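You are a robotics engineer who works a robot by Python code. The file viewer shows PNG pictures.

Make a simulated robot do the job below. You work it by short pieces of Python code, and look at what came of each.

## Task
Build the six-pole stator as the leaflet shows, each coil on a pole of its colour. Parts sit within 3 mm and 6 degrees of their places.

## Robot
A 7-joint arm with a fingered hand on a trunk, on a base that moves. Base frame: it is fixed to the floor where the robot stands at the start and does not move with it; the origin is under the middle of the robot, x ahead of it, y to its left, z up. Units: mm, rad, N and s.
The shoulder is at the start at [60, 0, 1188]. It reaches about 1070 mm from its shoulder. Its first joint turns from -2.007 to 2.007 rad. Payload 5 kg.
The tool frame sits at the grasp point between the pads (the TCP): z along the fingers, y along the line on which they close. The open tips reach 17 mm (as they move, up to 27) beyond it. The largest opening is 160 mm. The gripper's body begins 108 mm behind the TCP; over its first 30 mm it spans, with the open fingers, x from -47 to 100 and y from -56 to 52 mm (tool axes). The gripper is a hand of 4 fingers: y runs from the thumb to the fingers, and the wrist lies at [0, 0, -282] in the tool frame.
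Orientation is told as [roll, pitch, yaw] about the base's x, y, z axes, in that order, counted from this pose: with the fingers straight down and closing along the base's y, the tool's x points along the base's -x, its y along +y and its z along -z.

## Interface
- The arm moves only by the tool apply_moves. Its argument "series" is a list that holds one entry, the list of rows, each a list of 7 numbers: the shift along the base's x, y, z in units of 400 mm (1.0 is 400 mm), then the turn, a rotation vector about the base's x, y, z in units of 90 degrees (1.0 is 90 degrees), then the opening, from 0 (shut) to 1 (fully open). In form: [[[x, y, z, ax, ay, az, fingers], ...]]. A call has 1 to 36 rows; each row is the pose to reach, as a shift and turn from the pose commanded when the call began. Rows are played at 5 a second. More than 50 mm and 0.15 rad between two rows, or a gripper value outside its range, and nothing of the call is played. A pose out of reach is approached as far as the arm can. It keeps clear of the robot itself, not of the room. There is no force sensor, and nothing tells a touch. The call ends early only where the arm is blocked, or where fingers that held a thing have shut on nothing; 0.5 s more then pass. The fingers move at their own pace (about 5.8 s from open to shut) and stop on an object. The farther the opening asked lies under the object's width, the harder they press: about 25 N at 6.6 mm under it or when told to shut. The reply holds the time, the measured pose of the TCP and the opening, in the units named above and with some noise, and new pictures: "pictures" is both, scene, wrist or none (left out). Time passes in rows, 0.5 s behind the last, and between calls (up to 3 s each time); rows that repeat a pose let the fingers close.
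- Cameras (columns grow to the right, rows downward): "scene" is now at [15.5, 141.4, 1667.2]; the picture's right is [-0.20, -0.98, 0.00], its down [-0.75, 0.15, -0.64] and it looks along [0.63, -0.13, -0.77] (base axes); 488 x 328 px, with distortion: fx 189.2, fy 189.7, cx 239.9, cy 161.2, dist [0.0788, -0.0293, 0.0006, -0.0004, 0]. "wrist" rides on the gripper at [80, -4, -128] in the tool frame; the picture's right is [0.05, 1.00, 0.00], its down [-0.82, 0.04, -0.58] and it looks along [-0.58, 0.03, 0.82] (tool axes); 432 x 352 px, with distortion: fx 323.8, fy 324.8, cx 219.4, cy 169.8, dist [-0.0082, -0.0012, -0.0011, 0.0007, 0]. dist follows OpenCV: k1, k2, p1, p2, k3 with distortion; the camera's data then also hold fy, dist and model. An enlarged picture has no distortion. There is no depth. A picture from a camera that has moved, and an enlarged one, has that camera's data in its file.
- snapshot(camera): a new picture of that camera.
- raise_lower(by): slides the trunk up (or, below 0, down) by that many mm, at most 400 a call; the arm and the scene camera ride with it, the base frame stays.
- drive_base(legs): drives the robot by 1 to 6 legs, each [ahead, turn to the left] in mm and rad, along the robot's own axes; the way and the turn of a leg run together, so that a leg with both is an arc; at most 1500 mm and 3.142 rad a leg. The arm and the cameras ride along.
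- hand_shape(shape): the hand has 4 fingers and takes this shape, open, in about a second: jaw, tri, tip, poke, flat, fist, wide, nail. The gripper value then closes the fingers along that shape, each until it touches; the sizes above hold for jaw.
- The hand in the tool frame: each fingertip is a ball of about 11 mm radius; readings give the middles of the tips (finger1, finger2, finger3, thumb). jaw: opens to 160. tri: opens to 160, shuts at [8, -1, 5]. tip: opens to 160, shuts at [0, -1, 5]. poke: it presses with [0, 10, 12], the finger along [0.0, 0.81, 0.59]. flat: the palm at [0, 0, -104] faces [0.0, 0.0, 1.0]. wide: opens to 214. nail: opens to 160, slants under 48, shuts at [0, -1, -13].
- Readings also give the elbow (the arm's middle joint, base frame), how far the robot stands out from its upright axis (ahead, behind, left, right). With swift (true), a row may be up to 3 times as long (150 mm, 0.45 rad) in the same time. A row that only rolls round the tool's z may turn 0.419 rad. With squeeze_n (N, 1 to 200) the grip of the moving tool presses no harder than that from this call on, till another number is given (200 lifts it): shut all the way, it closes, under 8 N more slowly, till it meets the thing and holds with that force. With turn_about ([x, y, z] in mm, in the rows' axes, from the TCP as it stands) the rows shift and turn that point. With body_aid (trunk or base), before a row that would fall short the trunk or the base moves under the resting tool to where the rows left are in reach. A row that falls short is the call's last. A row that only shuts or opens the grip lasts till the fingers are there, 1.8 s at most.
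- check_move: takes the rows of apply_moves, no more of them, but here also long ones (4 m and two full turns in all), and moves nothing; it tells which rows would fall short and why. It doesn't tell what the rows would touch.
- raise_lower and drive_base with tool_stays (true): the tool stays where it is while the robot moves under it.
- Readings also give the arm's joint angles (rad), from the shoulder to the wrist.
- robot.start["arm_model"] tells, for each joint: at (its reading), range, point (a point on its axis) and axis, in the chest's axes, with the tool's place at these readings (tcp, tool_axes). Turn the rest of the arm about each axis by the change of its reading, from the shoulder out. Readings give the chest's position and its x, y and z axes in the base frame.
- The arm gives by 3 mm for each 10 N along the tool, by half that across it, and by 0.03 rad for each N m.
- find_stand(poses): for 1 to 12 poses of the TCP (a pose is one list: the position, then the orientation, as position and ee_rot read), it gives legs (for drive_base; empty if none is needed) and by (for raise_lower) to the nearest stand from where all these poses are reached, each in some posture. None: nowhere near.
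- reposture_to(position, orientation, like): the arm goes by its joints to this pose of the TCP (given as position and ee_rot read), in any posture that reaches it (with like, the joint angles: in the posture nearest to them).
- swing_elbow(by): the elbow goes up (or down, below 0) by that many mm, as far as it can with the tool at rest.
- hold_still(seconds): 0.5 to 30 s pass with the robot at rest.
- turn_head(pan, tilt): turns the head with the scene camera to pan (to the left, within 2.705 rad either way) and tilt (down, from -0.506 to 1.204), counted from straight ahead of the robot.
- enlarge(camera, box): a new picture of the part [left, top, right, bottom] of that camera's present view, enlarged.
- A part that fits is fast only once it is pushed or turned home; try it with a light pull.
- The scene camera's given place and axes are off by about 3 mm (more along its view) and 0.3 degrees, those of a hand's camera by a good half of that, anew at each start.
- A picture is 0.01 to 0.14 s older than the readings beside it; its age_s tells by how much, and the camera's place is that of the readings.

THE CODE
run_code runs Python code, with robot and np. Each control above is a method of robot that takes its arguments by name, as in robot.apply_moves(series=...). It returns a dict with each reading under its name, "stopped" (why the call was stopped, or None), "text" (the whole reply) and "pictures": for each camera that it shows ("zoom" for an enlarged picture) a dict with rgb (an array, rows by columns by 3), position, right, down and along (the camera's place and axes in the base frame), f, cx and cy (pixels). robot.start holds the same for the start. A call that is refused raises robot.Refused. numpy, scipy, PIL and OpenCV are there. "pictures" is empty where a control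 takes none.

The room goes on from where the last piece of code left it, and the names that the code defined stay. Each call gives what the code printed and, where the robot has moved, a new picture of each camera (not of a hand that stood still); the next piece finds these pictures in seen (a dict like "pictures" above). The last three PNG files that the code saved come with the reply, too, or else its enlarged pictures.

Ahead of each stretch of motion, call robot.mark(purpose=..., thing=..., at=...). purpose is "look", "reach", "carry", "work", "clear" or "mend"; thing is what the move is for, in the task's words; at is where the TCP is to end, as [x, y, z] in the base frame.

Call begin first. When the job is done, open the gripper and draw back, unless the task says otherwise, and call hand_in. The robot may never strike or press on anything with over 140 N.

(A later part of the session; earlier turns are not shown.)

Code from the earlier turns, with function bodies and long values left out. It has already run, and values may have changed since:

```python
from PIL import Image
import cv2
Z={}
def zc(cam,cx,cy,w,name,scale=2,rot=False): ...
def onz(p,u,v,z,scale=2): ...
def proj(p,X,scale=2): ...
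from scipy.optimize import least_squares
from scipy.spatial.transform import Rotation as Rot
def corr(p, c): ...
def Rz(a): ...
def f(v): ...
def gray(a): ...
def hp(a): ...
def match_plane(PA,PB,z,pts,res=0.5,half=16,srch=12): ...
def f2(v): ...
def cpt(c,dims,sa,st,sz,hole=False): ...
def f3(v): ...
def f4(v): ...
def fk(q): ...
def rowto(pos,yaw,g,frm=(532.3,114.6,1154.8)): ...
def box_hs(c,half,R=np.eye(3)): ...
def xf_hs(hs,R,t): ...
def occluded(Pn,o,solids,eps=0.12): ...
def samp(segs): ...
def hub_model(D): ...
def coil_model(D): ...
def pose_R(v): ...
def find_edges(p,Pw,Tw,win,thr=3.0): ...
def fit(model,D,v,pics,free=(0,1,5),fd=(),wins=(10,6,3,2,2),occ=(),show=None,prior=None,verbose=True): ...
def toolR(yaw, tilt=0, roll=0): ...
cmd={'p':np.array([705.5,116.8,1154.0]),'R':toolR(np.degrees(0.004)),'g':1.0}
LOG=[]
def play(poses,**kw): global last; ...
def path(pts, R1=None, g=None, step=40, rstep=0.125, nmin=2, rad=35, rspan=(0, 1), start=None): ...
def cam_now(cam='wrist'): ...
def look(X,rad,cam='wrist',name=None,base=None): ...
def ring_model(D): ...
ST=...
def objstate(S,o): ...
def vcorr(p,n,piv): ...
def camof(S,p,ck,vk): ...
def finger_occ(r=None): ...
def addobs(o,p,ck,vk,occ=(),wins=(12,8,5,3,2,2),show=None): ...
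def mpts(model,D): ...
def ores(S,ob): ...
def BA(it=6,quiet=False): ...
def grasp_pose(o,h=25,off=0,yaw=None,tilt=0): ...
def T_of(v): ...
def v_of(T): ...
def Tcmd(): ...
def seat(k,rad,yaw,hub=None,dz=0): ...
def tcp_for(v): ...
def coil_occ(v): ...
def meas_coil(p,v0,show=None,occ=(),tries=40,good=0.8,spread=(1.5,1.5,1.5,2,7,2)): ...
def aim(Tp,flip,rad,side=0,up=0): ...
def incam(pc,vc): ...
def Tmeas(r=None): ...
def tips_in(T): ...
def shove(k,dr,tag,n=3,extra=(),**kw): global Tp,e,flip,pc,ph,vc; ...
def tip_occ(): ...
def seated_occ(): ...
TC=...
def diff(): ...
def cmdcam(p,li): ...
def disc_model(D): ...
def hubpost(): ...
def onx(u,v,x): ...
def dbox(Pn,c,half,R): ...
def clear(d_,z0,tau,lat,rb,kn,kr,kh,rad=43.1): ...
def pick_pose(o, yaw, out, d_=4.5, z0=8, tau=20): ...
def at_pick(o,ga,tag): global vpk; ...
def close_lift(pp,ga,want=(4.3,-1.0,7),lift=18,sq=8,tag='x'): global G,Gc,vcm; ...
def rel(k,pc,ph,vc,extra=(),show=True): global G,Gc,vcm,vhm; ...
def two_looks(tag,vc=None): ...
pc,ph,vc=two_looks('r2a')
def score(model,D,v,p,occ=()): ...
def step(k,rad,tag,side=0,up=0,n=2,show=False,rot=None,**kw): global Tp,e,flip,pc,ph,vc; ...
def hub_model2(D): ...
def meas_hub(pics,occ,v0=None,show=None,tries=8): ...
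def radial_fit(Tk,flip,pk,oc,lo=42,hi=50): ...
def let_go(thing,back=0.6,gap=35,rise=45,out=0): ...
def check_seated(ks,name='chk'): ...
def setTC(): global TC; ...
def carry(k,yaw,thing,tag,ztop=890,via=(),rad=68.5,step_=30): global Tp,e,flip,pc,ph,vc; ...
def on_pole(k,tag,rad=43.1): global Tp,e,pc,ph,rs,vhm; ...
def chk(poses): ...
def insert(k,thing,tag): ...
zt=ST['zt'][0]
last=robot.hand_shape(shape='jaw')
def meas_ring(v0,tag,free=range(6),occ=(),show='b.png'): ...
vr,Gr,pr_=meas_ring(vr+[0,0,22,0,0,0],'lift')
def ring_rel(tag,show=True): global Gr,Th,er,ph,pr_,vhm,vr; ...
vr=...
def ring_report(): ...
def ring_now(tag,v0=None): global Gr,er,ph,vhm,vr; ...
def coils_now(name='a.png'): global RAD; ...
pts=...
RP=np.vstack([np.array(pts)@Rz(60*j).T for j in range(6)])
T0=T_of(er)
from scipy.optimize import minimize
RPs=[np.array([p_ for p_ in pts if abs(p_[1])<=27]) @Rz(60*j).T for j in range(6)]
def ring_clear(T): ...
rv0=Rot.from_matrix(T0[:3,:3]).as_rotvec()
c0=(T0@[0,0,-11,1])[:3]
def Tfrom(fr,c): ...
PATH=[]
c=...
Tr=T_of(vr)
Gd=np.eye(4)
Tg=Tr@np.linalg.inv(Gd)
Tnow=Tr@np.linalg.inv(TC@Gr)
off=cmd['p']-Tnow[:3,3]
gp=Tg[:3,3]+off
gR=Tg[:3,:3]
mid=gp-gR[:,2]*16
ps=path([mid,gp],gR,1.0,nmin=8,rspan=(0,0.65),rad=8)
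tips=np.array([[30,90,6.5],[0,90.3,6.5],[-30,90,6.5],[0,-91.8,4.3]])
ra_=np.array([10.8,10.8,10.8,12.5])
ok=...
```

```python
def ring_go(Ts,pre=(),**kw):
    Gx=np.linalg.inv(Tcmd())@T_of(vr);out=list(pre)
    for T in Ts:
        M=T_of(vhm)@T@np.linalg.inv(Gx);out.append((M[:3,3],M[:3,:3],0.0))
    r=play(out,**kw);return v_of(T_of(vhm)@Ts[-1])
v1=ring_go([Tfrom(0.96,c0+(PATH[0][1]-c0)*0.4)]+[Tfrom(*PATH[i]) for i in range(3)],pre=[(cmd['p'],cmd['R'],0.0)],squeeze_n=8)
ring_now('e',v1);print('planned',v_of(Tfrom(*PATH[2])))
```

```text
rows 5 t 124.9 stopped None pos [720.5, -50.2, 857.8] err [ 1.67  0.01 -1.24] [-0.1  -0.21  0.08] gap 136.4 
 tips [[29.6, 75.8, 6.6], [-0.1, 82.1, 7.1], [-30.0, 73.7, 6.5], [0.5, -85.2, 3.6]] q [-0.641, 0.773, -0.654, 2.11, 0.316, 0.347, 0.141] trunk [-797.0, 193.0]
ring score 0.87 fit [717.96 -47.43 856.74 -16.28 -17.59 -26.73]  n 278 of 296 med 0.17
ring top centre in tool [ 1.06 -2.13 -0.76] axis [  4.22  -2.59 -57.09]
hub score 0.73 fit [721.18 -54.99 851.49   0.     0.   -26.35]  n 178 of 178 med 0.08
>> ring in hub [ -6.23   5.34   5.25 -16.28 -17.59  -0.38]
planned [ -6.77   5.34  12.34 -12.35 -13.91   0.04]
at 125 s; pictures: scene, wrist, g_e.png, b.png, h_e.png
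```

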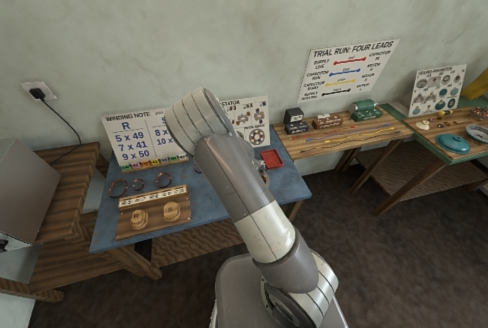

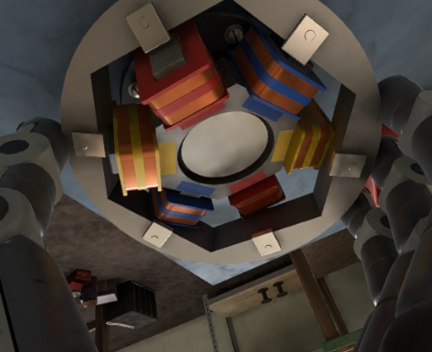

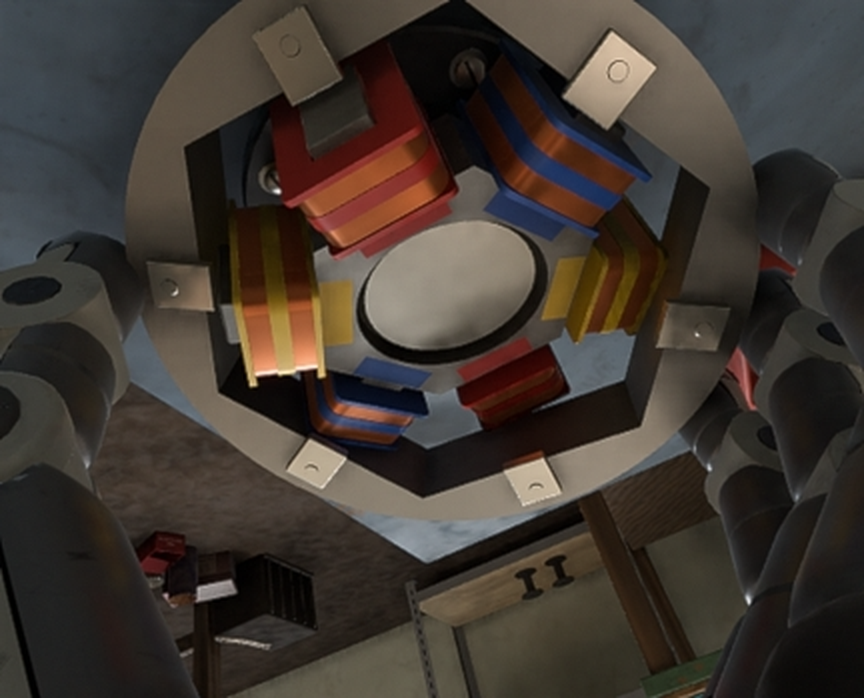

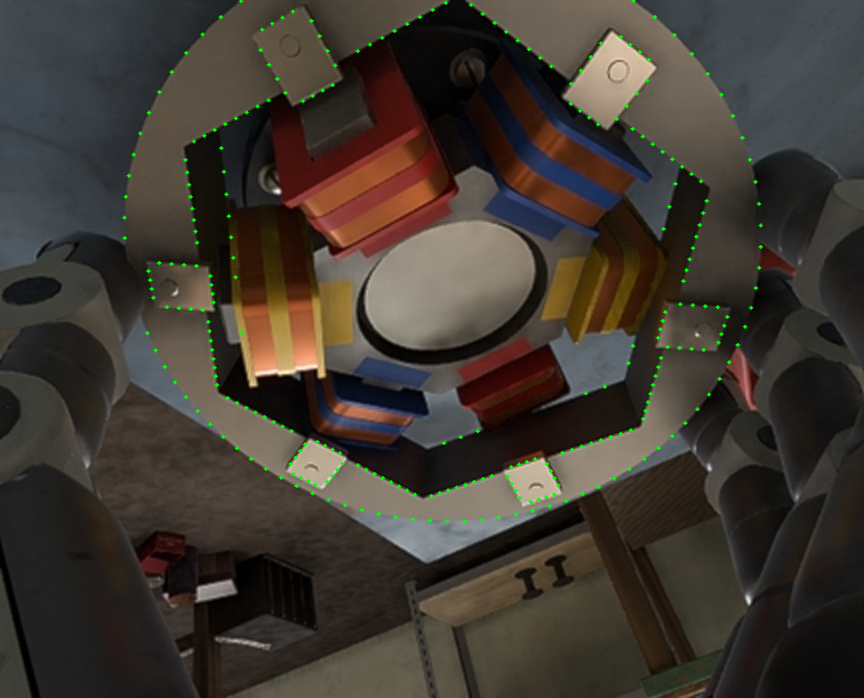

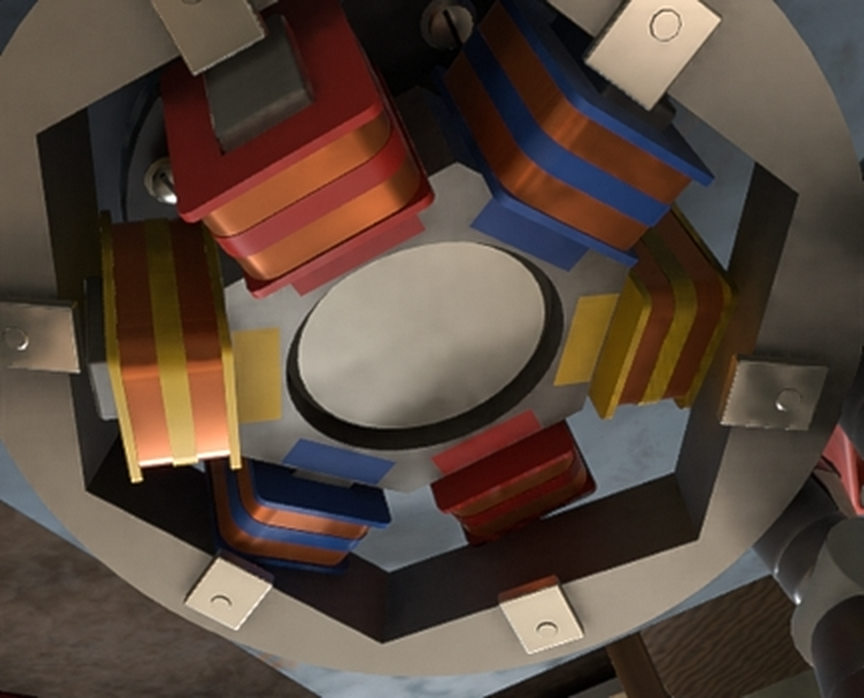

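```python
coils_now();print(ring_clear(T_of(er)).T);ring_report()
Tt=TC@Gr;print('tips in ring',(np.linalg.inv(Tt)@np.c_[np.array(last['fingertips']),np.ones(4)].T).T[:,:3])
Th=T_of(vhm)
look((Th@np.r_[Rz(120)@[56,0,-14],1])[:3],22,name='t2');look((Th@np.r_[Rz(180)@[56,0,-10],1])[:3],26,name='t3')
ro=[xf_hs(s_,pose_R(vr),vr[:3]) for s_ in ring_model(ST['RD'])[2]]
fit(hub_model2,ST['HD'],vhm,[corr(ph,ST['cw'])],free=range(6),wins=(3,2,1.5),occ=ro+seated_occ())
print('hand in hub frame seen',(T_of(er)@np.linalg.inv(Tt))[:3,3])
for l in LOG[-8:]: print(l[0],l[2])
```

```text
0 radial 43.05 score 0.60
1 radial 43.35 score 0.71
2 radial 44.25 score 0.67
3 radial 43.05 score 0.84
4 radial 45.15 score 0.71
5 radial 43.00 score 0.59
[[ 0.08 -0.32  0.78  0.57 -0.23  6.13]
 [-0.2   2.1   0.39  1.72 -0.08  0.12]]
ring in hub [ -6.23   5.34   5.25 -16.28 -17.59  -0.38]
0 flat top [47.6   7.41 22.07] flat bottom [54.12  1.29  1.97] tab tip [44.61  7.29 21.14]
1 flat top [57.7   6.64  0.18] flat bottom [ 55.66  -2.06 -19.93] tab tip [54.57  6.72  0.46]
2 flat top [ 59.73   1.01 -16.65] flat bottom [ 51.18  -1.58 -36.75] tab tip [ 56.84   1.1  -15.43]
3 flat top [ 60.07  -3.27 -11.57] flat bottom [ 53.55   2.84 -31.67] tab tip [ 57.07  -3.39 -10.63]
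4 flat top [54.69 -9.49 10.33] flat bottom [56.72 -0.79 -9.78] tab tip [51.56 -9.41 10.05]
5 flat top [44.25 -4.45 27.15] flat bottom [52.8  -1.86  7.05] tab tip [41.36 -4.35 25.93]
tips in ring [[ 77.11  30.32  -8.76]
 [ 83.78   0.84 -11.73]
 [ 75.83 -29.16 -12.95]
 [-83.17  -1.66  -0.63]]
fit [721.18 -55.   851.48  -0.03   0.04 -26.38]  n 179 of 177 med 0.05
hand in hub frame seen [-4.    4.23  5.3 ]
[670.54 -91.16 906.78] [-0.64  1.86  0.52]
[748.59 201.69 850.65] [-0.49  0.31  0.15]
[747.99 201.16 821.07] [ 0.31 -0.26  0.13]
[747.99 201.16 843.07] [-0.89  0.94  0.43]
[723.95 -56.14 884.72] [ 0.25  0.94 -0.12]
[724.08 -55.67 884.66] [ 0.22  0.67 -0.06]
[719.26 -50.65 852.12] [-0.16 -0.05  0.48]
[718.83 -50.21 859.04] [ 1.67  0.01 -1.24]
at 125 s; pictures: a.png, t2.png, t3.png
```

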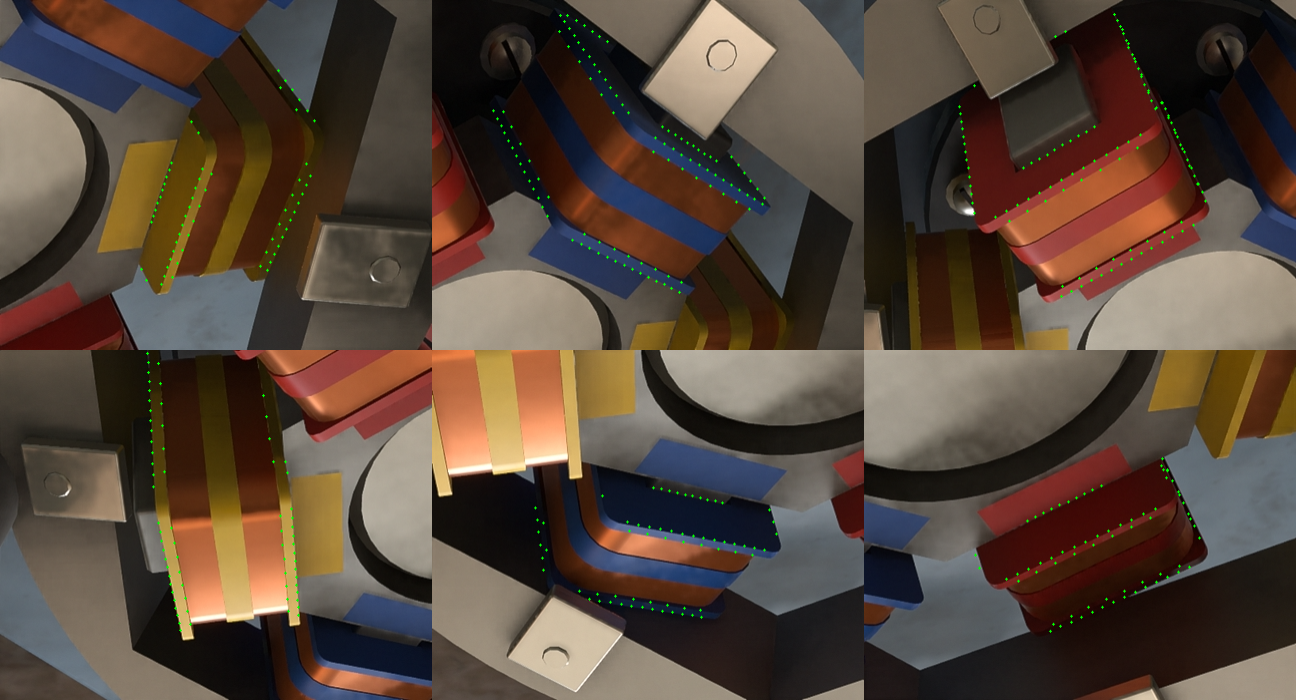

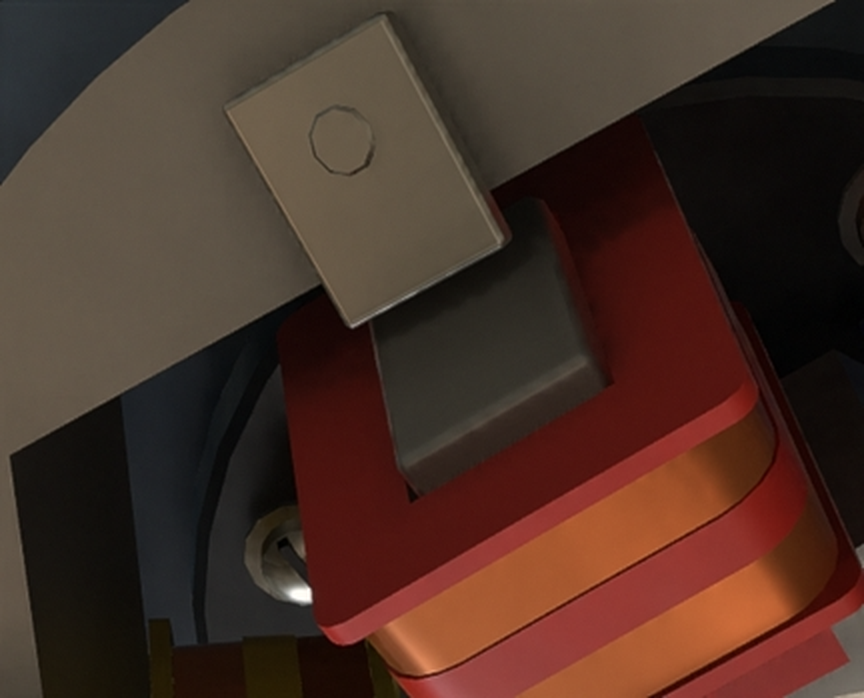

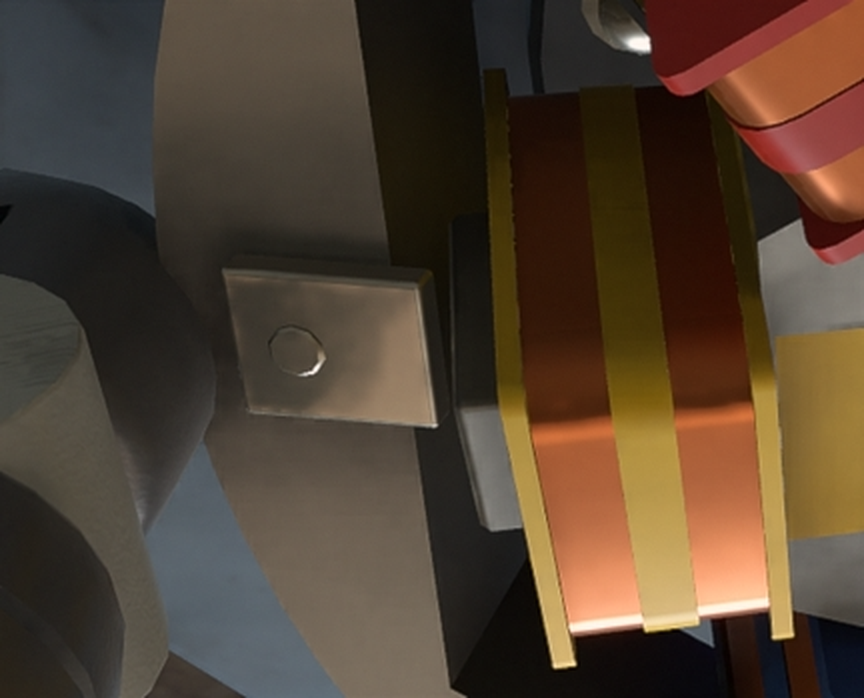

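```python
zc('wrist',60,160,120,'th');zc('wrist',372,160,120,'fi')
def toolcam(p):
    q=dict(p);q['right'],q['down'],q['along']=TC[:3,:3].T;q['position']=TC[:3,3];return q
q=toolcam(Z['g_e']);print('knuckle now',onx(32,290,13))
q=toolcam(Z['g_lift']);print('knuckle at lift',onx(16,296,13))
q=toolcam(Z['h_r1p']);print('knuckle pinch',onx(206,125,13))
q=toolcam(Z['g_lift']);print('finger3 knuckle',onx(770,445,-30+11.5),'finger2',onx(850,340,11.5))
# true rise of the hand in the first lift, from the table's marks
A_=cmdcam(Z['g_grip'],len(LOG)-6);B_=cmdcam(Z['g_lift'],len(LOG)-5);H_=cmdcam(Z['g_hover'],len(LOG)-7)
pts_=[tuple(onz(A_,u,v,zt)[:2]) for u,v in[(80,85),(600,230),(765,112),(420,250),(350,330),(645,640),(240,600),(430,610)]]
for nm,X in(('hover',H_),('lift',B_)):
    m=[x for x in match_plane([A_],[X],zt,pts_,res=0.3,half=9,srch=6) if x[2]>0.6]
    def rs_(t):
        Y=dict(X);Y['position']=X['position']+t
        return np.concatenate([onz(Y,*proj(X,[*b,zt])[0],zt)[:2]-a for a,b,c in m])
    s=least_squares(rs_,np.zeros(3),loss='soft_l1',f_scale=0.3);print(nm,len(m),s.x,np.abs(s.fun).mean())
```

```text
knuckle now [ 13.   -83.15 -21.77]
knuckle at lift [ 13.   -82.96 -21.81]
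knuckle pinch [ 13.   -36.54 -19.2 ]
finger3 knuckle [-18.5   77.33 -22.17] finger2 [ 11.5   82.93 -22.61]
hover 8 [-0.67 -0.35  0.47] 0.13266278438119805
lift 7 [-1.43 -0.96 -0.32] 0.3270407181691703
at 125 s; pictures: th.png, fi.png
```

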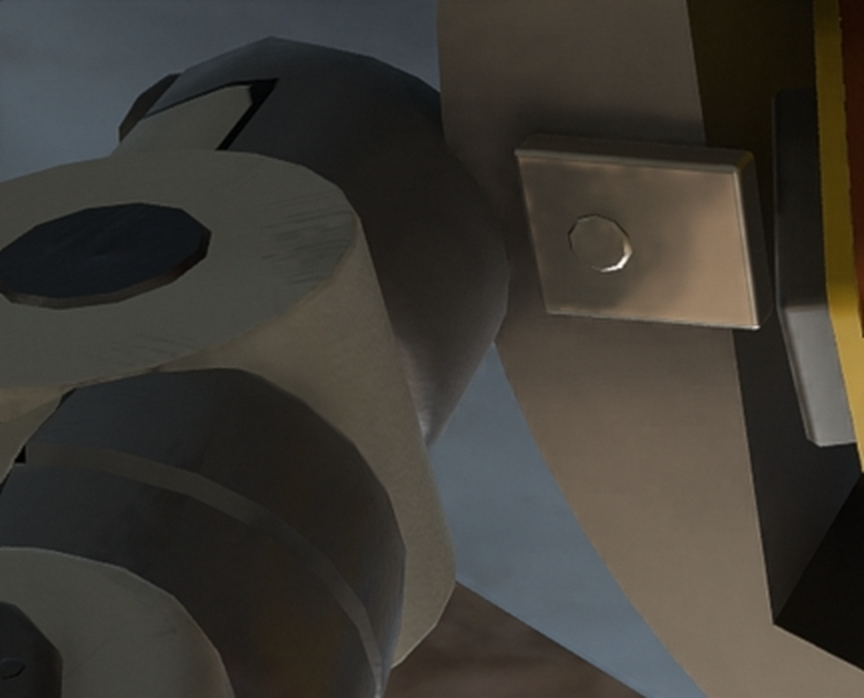

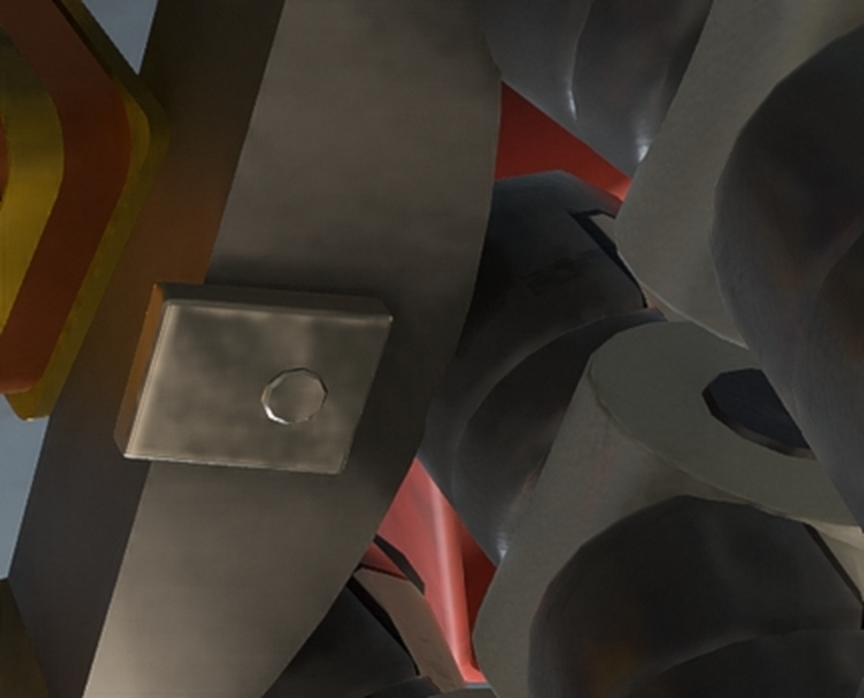

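```python
def warp(names,box,s=6):
    us,vs=np.meshgrid(np.arange(box[0],box[2],1/s),np.arange(box[1],box[3],1/s));x=(us-219.4)/323.8;y=(vs-169.8)/324.8;out=np.zeros(us.shape+(3,),np.uint8)
    for nm in names:
        p=Z[nm];u=(p['f']*x+p['cx']).astype(np.float32);v=(p['f']*y+p['cy']).astype(np.float32);m=(u>0)&(u<431)&(v>0)&(v<p['rgb'].shape[0]-1)
        out[m]=cv2.remap(p['rgb'],u,v,cv2.INTER_CUBIC)[m]
    return out
rows_=[]
for nm,lab in((['w_r1c'],'15 pick'),(['h_r1b','c_r1b'],'15 slipped'),(['h_r1l','c_r1l'],'25'),(['h_r1m','c_r1m'],'25 later'),(['h_r1p','c_r1p'],'2'),(['h_r2b','c_r2b'],'8')):
    im=warp(nm,[110,100,340,190],4)
    for x_ in(131,166,292,315): cv2.line(im,((x_-110)*4,0),((x_-110)*4,400),(0,255,0),1)
    for y_ in(125,150): cv2.line(im,(0,(y_-100)*4),(1000,(y_-100)*4),(0,255,0),1)
    cv2.putText(im,lab,(5,25),0,0.8,(255,255,255),2);rows_.append(im)
Image.fromarray(np.vstack([np.hstack(rows_[i:i+2]) for i in(0,2,4)])).save('a.png')
rows_=[]
for nm in('g_grip','g_lift','g_e'):
    im=np.hstack([warp([nm],[0,60,130,260],3),warp([nm],[310,60,432,260],3)]);rows_.append(im)
Image.fromarray(np.hstack(rows_)).save('b.png')
```

```text
at 125 s; pictures: a.png
```

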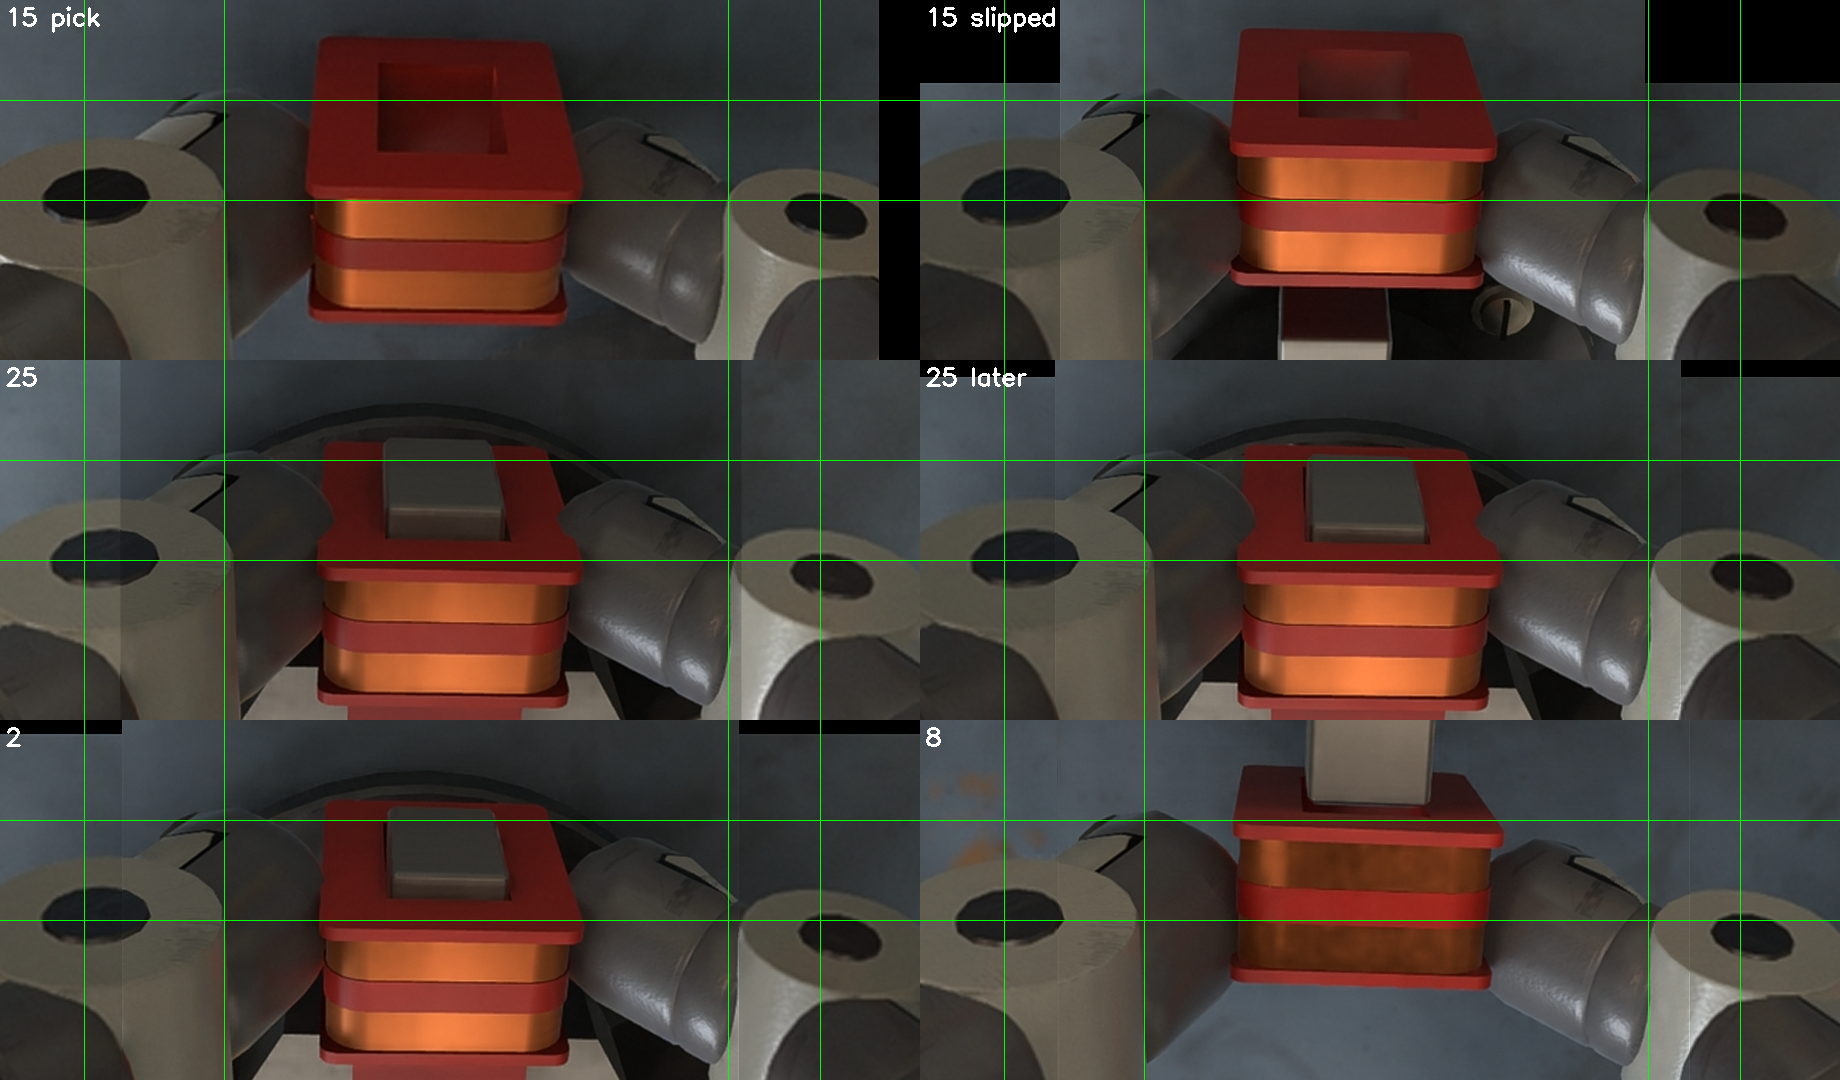

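```python
Tr=T_of(vr);Gd[:3,3]=[-0.5,-0.8,-7.3]
Tg=Tr@np.linalg.inv(Gd);Tnow=Tr@np.linalg.inv(TC@Gr);off=cmd['p']-Tnow[:3,3]-[0,0,1.3];gp=Tg[:3,3]+off;gR=Tg[:3,:3]
print(gp,'thumb over table',(Tg@[0,-91.8,4.3,1])[2]-12.5-(vhm[2]-51.75))
play([(cmd['p']-[0,0,1],cmd['R'],1.0)]+path([gp],gR,1.0,nmin=4,start=(cmd['p']-[0,0,1],cmd['R'],1)))
ring_now('f');print(ring_clear(T_of(er)).T)
```

```text
[719.36 -50.93 851.17] thumb over table 5.669357492441009
rows 5 t 126.4 stopped None pos [718.0, -52.4, 851.0] err [-1.36 -1.47 -0.17] [-0.07  0.39  0.2 ] gap 159.9 
 tips [[30.4, 89.7, 7.5], [0.1, 89.0, 6.2], [-30.4, 89.6, 5.7], [-0.4, -92.6, 3.8]] q [-0.761, 0.859, -0.735, 2.108, 0.323, 0.333, 0.236] trunk [-797.0, 193.0]
ring score 0.87 fit [719.08 -46.51 857.37 -16.33 -18.07 -26.64]  n 292 of 301 med 0.16
ring top centre in tool [ 0.52 -0.33 -8.03] axis [  0.07  -0.06 -57.3 ]
hub score 0.79 fit [722.38 -54.17 852.14   0.     0.   -26.36]  n 179 of 180 med 0.11
>> ring in hub [ -6.35   5.4    5.24 -16.33 -18.07  -0.29]
[[ 0.61 -0.24  0.78  0.53 -0.25  6.38]
 [-0.26  2.1   0.37  1.57 -0.11  0.06]]
at 126 s; pictures: scene, wrist, g_f.png, b.png, h_f.png
```

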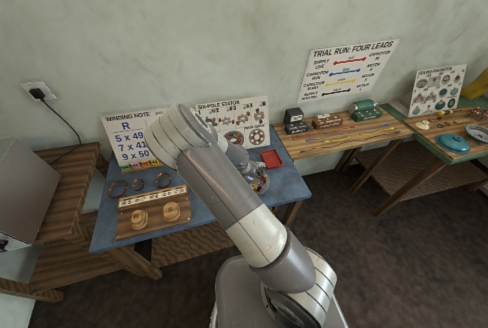

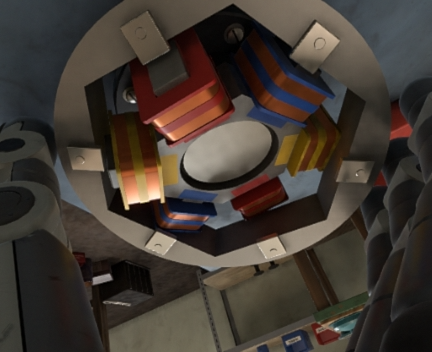

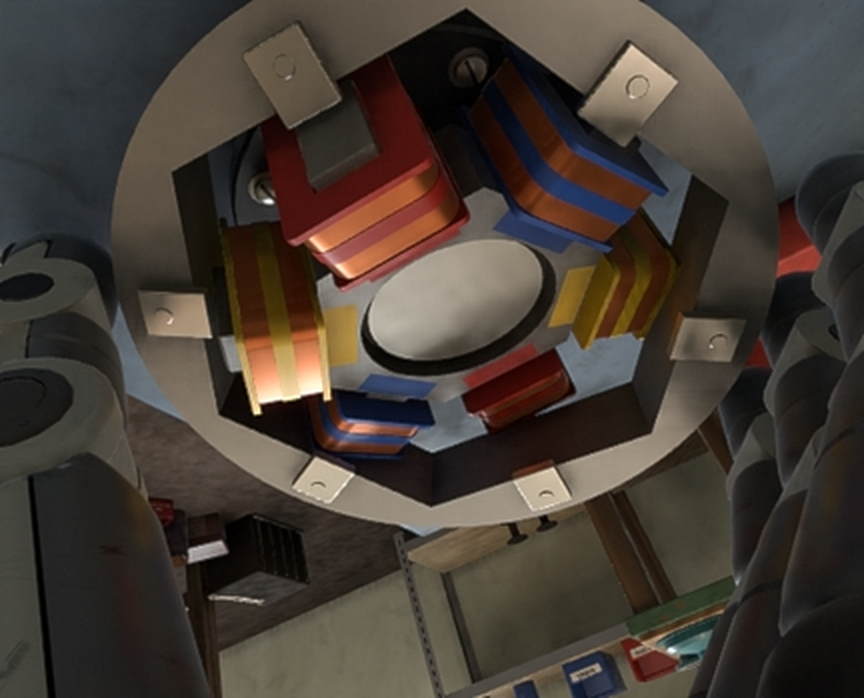

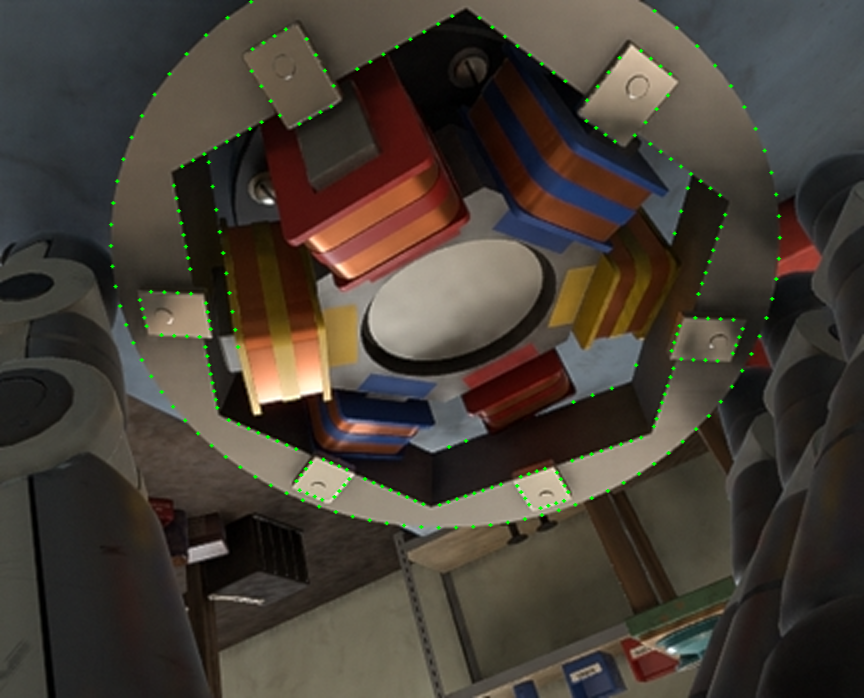

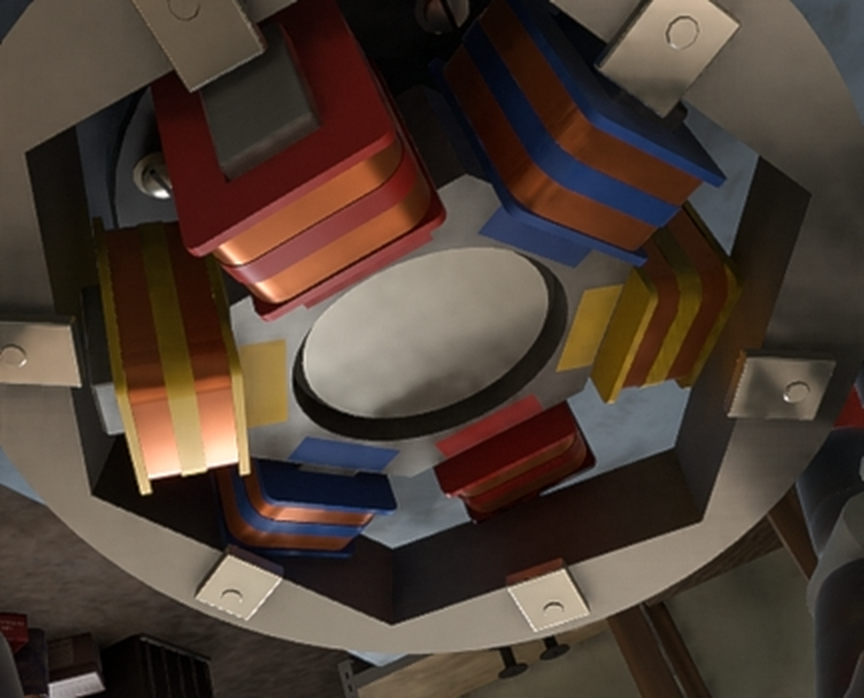

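```python
def Tx(x):
    T=np.eye(4);T[:3,:3]=Rot.from_rotvec(np.array(x[3:])/60).as_matrix();T[:3,3]=x[:3]+T[:3,:3]@[0,0,11];return T
def xT(T): return np.r_[(T@[0,0,-11,1])[:3],Rot.from_matrix(T[:3,:3]).as_rotvec()*60]
def plan_ring(x,goal=np.array([0,0,15,0,0,0.]),n=24,stp=2.0):
    out=[]
    for i in range(n):
        if np.linalg.norm(x-goal)<stp*1.2: break
        x0=x.copy()
        def cost(y):
            cl=np.minimum(ring_clear(Tx(y)).ravel(),2.5);return np.log(np.exp(-4*cl).sum())/4+0.22*np.linalg.norm(y-goal)
        s=minimize(cost,x0+(goal-x0)/np.linalg.norm(goal-x0)*stp*0.8,method='SLSQP',constraints=dict(type='ineq',fun=lambda y:stp**2-((y-x0)**2).sum()),options=dict(eps=0.05,maxiter=40));x=s.x
        T=Tx(x);zs=[(T@np.r_[Rz(60*j)@[56.4,0,0],1])[2] for j in range(6)]
        out.append(x.copy());print(i,x,'clear',round(ring_clear(T).min(),2),'tops',np.array(zs))
    return out
x0=xT(T_of(er));print(x0)
PL=plan_ring(x0)
```

```text
[ -3.     2.34  -4.78 -17.15 -18.88  -0.3 ]
0 [ -2.93   2.28  -3.61 -15.93 -17.88  -0.63] clear -0.13 tops [ 22.97   2.2  -14.24  -9.91  10.86  27.3 ]
1 [ -3.01   2.21  -2.85 -14.74 -16.94  -0.66] clear -0.06 tops [ 23.01   3.56 -12.07  -8.24  11.22  26.84]
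2 [ -3.28   2.39  -1.66 -13.72 -15.73  -0.65] clear 0.04 tops [23.24  5.08 -9.48 -5.88 12.28 26.84]
3 [ -3.47   2.49  -0.4  -12.66 -14.62  -0.59] clear 0.12 tops [23.6   6.75 -6.82 -3.53 13.32 26.89]
4 [ -3.68   2.61   0.85 -11.59 -13.5   -0.51] clear 0.2 tops [23.92  8.39 -4.16 -1.18 14.35 26.9 ]
5 [ -3.65   2.55   1.58 -10.96 -12.43  -0.42] clear 0.18 tops [23.73  9.17 -2.4   0.59 15.15 26.72]
6 [ -3.74   2.58   2.93  -9.8  -11.53  -0.39] clear 0.29 tops [24.34 11.1   0.34  2.84 16.08 26.83]
7 [ -3.54   2.36   4.1   -8.49 -10.63  -0.24] clear 0.36 tops [24.75 12.95  3.02  4.9  16.69 26.62]
8 [-3.33  2.13  5.23 -7.19 -9.66 -0.15] clear 0.4 tops [25.04 14.72  5.69  6.98 17.3  26.33]
9 [-3.04  1.9   6.42 -6.05 -8.59 -0.09] clear 0.44 tops [25.29 16.38  8.34  9.22 18.13 26.17]
10 [-2.71  1.66  7.63 -5.01 -7.45 -0.05] clear 0.46 tops [25.49 17.93 10.95 11.53 19.08 26.06]
11 [-2.32  1.4   8.85 -4.09 -6.25 -0.03] clear 0.47 tops [25.62 19.38 13.52 13.9  20.15 26.01]
12 [-1.93  1.17 10.07 -3.21 -5.01 -0.01] clear 0.48 tops [25.72 20.76 16.06 16.32 21.28 25.98]
13 [-1.59  0.93 11.31 -2.34 -3.76 -0.03] clear 0.47 tops [25.81 22.14 18.61 18.75 22.42 25.95]
14 [-2.06  1.14 13.12 -1.88 -3.21 -0.04] clear 1.62 tops [27.11 24.07 21.06 21.08 24.12 27.13]
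15 [-2.07  0.91 14.14 -0.98 -1.76 -0.02] clear 2.29 tops [26.79 25.17 23.51 23.48 25.1  26.76]
16 [-0.83  0.17 14.68 -0.39 -0.63 -0.04] clear 2.5 tops [26.27 25.66 25.06 25.08 25.69 26.29]
at 126 s; pictures: none, as the robot has not moved
```

```python
v1=ring_go([Tx(x) for x in PL[:3]],pre=[(cmd['p'],cmd['R'],0.0)],squeeze_n=25)
ring_now('g',v1);print('planned',v_of(Tx(PL[2])));print(ring_clear(T_of(er)).T)
def tips_ring(): print('tips in ring',(np.linalg.inv(TC@Gr)@np.array([[30,75,6.5,1],[0,83,6.5,1],[-30,75,6.5,1],[0,-84.5,4.3,1]]).T).T[:,2])
tips_ring()
```

```text
rows 4 t 129.0 stopped None pos [718.6, -52.1, 852.5] err [-0.61 -1.06 -1.79] [-0.43 -0.31  0.18] gap 138.5 
 tips [[29.1, 76.7, 6.1], [0.1, 82.4, 6.4], [-29.9, 75.3, 7.3], [-0.2, -83.1, 5.1]] q [-0.667, 0.805, -0.672, 2.107, 0.325, 0.34, 0.178] trunk [-797.0, 193.0]
ring score 0.86 fit [719.38 -49.57 858.81 -14.43 -14.68 -27.41]  n 281 of 294 med 0.17
ring top centre in tool [ 0.47 -0.07 -7.94] axis [  1.24   1.04 -57.28]
hub score 0.46 fit [722.07 -57.95 851.55   0.     0.   -26.37]  n 137 of 173 med 0.23
>> ring in hub [ -6.13   6.31   7.26 -14.43 -14.68  -1.04]
planned [ -6.09   4.87   8.68 -13.02 -15.09  -0.62]
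[[-0.56  0.56  1.74  0.78 -0.84  5.06]
 [-0.15  3.05  1.16  2.68 -0.14 -0.72]]
tips in ring [-12.43 -12.93 -13.73 -13.77]
at 129 s; pictures: scene, wrist, g_g.png, b.png, h_g.png
```

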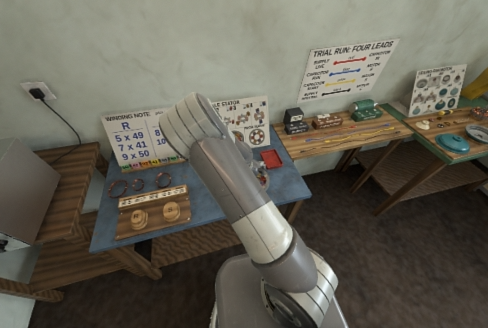

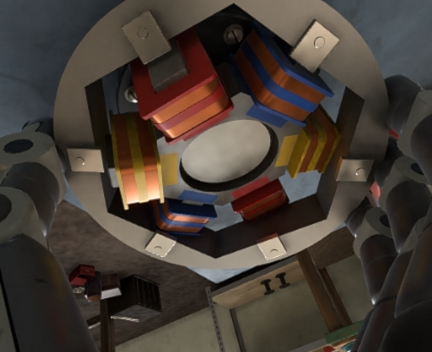

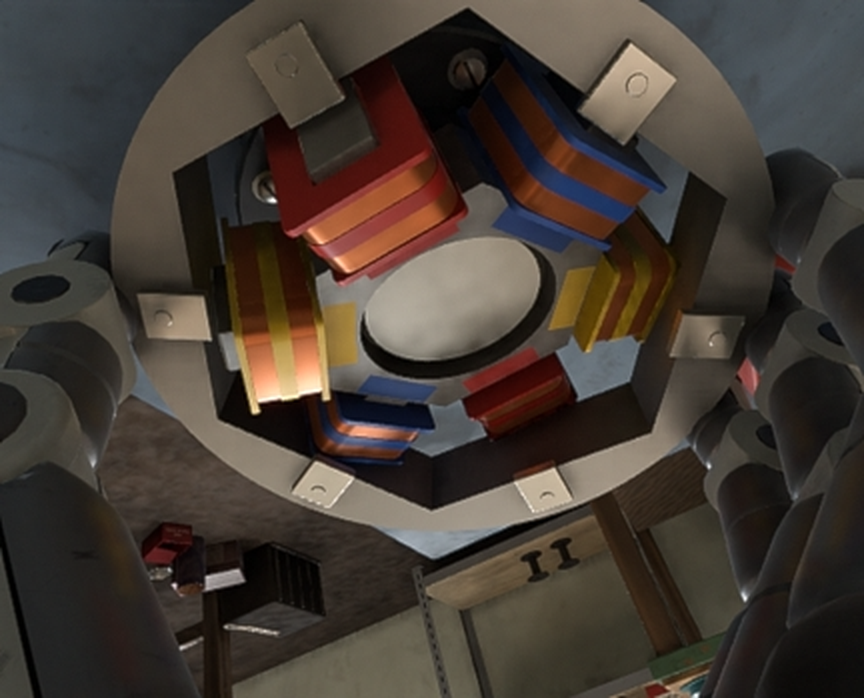

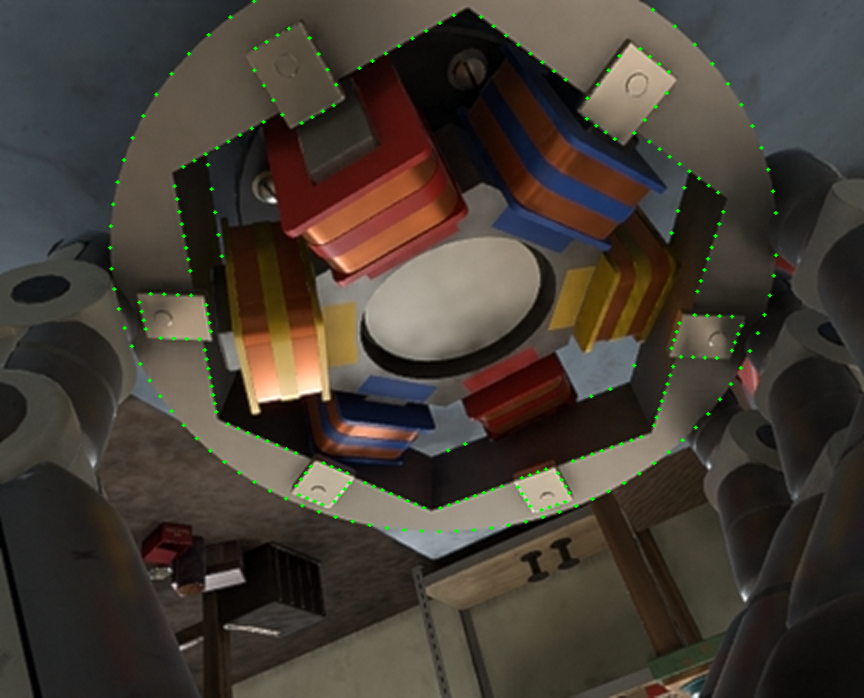

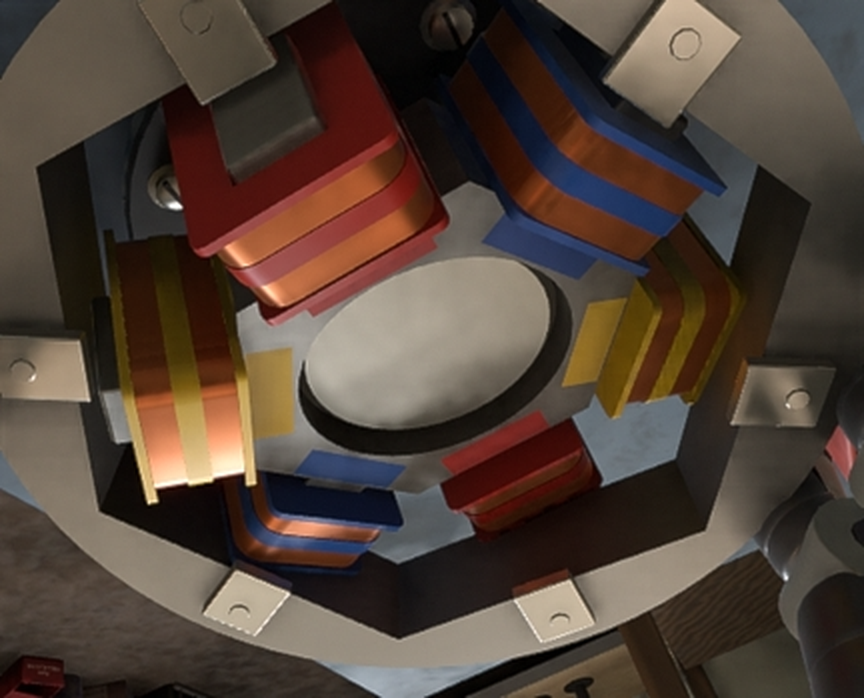

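```python
def hub6(show='a.png'):
    global vhm,er
    ro=[xf_hs(s_,pose_R(vr),vr[:3]) for s_ in ring_model(ST['RD'])[2]];oc=ro+seated_occ();q=corr(ph,ST['cw'])
    v=fit(hub_model,ST['HD'],vhm,[q],free=range(6),wins=(4,3,2),occ=oc,verbose=False)
    vhm=fit(hub_model2,ST['HD'],v,[q],free=range(6),wins=(3,2,1.5),occ=oc,show=show)
    er=v_of(np.linalg.inv(T_of(vhm))@T_of(vr));T=T_of(er)
    print('>> ring in hub',er,'tops',np.array([(T@np.r_[Rz(60*j)@[56.4,0,0],1])[2] for j in range(6)]));print(ring_clear(T).T)
hub6();coils_now('c.png')
```

```text
fit [722.23 -56.68 853.16   0.93   1.65 -26.87]  n 193 of 189 med 0.07
>> ring in hub [ -5.91   5.14   5.4  -15.33 -16.35  -0.63] tops [ 21.09   0.51 -15.18 -10.28  10.3   25.98]
[[-0.79 -0.28  0.99  0.57 -0.23  4.84]
 [-0.09  2.13  0.3   2.03 -0.15  0.07]]
0 radial 43.10 score 0.68
1 radial 43.40 score 0.73
2 radial 44.30 score 0.71
3 radial 43.05 score 0.79
4 radial 45.20 score 0.81
5 radial 43.00 score 0.62
at 129 s; pictures: a.png, c.png
```

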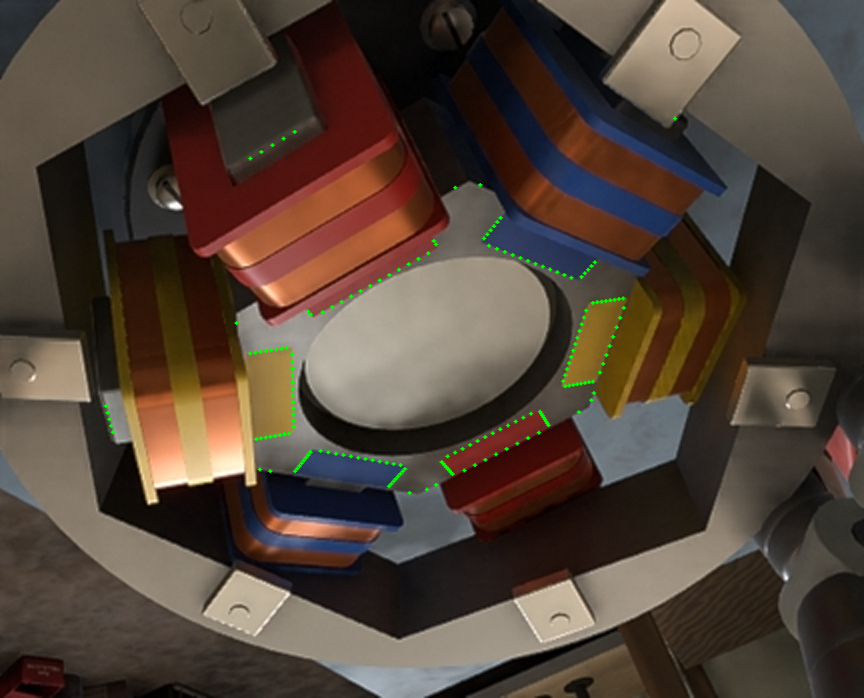

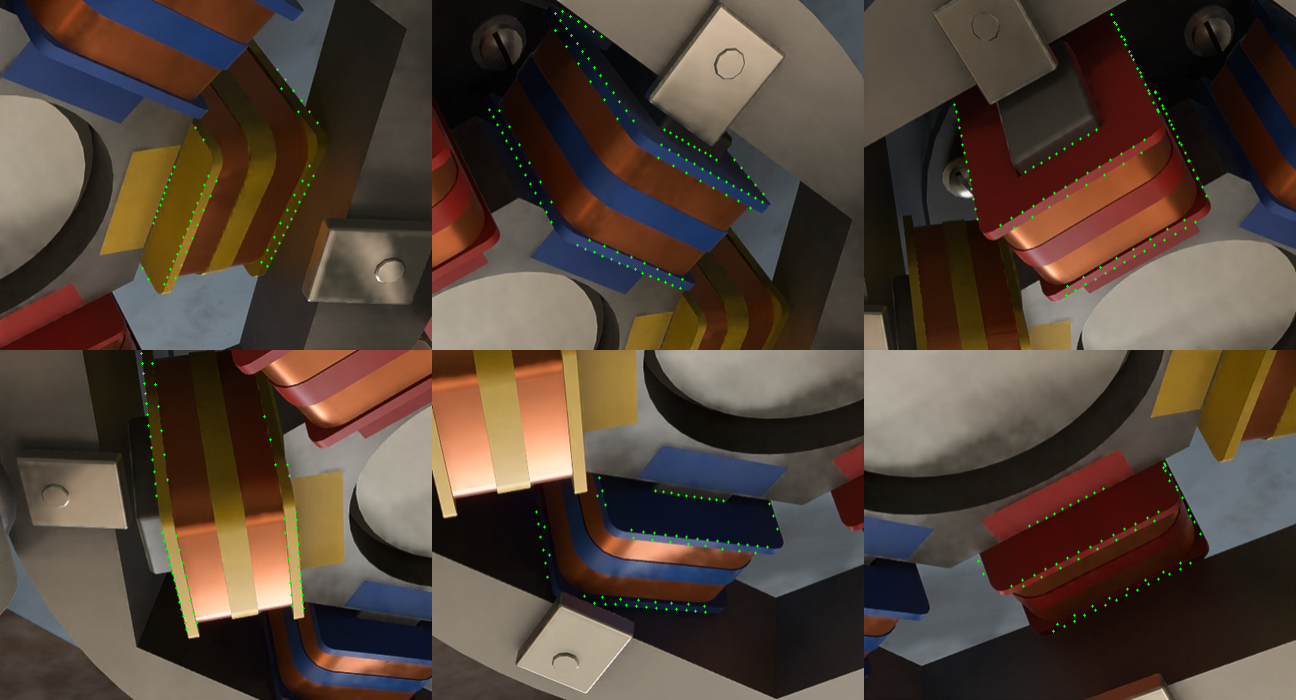

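```python
HUB0=np.array([722.0,-55.6,852.2,0,0,-26.4])
def nudge(dx_list,**kw):
    # shifts and turns about the ring's middle, in the level core's axes, added to the commanded pose
    A=Rz(HUB0[5]);c=cmd['p']+cmd['R']@((TC@Gr)@[0,0,-11,1])[:3];out=[]
    for dx in dx_list:
        R=Rot.from_rotvec(A@np.array(dx[3:])/60).as_matrix();out.append((c+A@np.array(dx[:3])+R@(cmd['p']-c),R@cmd['R'],0.0))
    play(out,**kw)
def ring_pred():
    q=corr(cam_now(),ST['cw']);Tc=np.eye(4);Tc[:3,:3]=np.stack([q['right'],q['down'],q['along']],1);Tc[:3,3]=q['position'];return v_of(Tc@Gr)
desk=np.array([0,0,0,0.866,-0.5,0])
dd=PL[4]-PL[2]+desk*1.2;dd[2]=1.2
nudge([dd*0.5,dd])
ring_now('h',ring_pred());hub6();tips_ring()
```

```text
rows 2 t 129.7 stopped None pos [720.4, -53.5, 852.5] err [ 1.44 -2.66 -3.02] [-0.66 -0.16 -0.08] gap 138.4 
 tips [[29.1, 76.7, 6.1], [0.0, 82.4, 6.6], [-30.2, 74.8, 6.5], [-0.2, -83.1, 5.1]] q [-0.585, 0.763, -0.614, 2.11, 0.337, 0.333, 0.129] trunk [-797.0, 193.0]
ring score 0.87 fit [720.08 -49.63 860.62 -12.79 -13.3  -27.83]  n 281 of 295 med 0.16
ring top centre in tool [ 0.59  0.1  -7.97] axis [  2.46   1.06 -57.24]
hub score 0.42 fit [722.52 -58.01 852.82   0.93   1.65 -26.73]  n 150 of 182 med 0.3
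>> ring in hub [ -6.16   6.51   7.52 -13.68 -14.98  -1.19]
fit [722.85 -56.56 854.7    2.46   2.99 -27.27]  n 211 of 208 med 0.09
>> ring in hub [ -5.93   5.13   5.4  -15.21 -16.32  -0.62] tops [ 21.06   0.59 -15.07 -10.26  10.21  25.88]
[[-0.82 -0.24  1.03  0.59 -0.23  4.71]
 [-0.15  2.08  0.25  2.05 -0.22 -0.05]]
tips in ring [-11.8  -12.94 -14.38 -13.85]
at 130 s; pictures: scene, wrist, b.png, h_h.png, a.png
```

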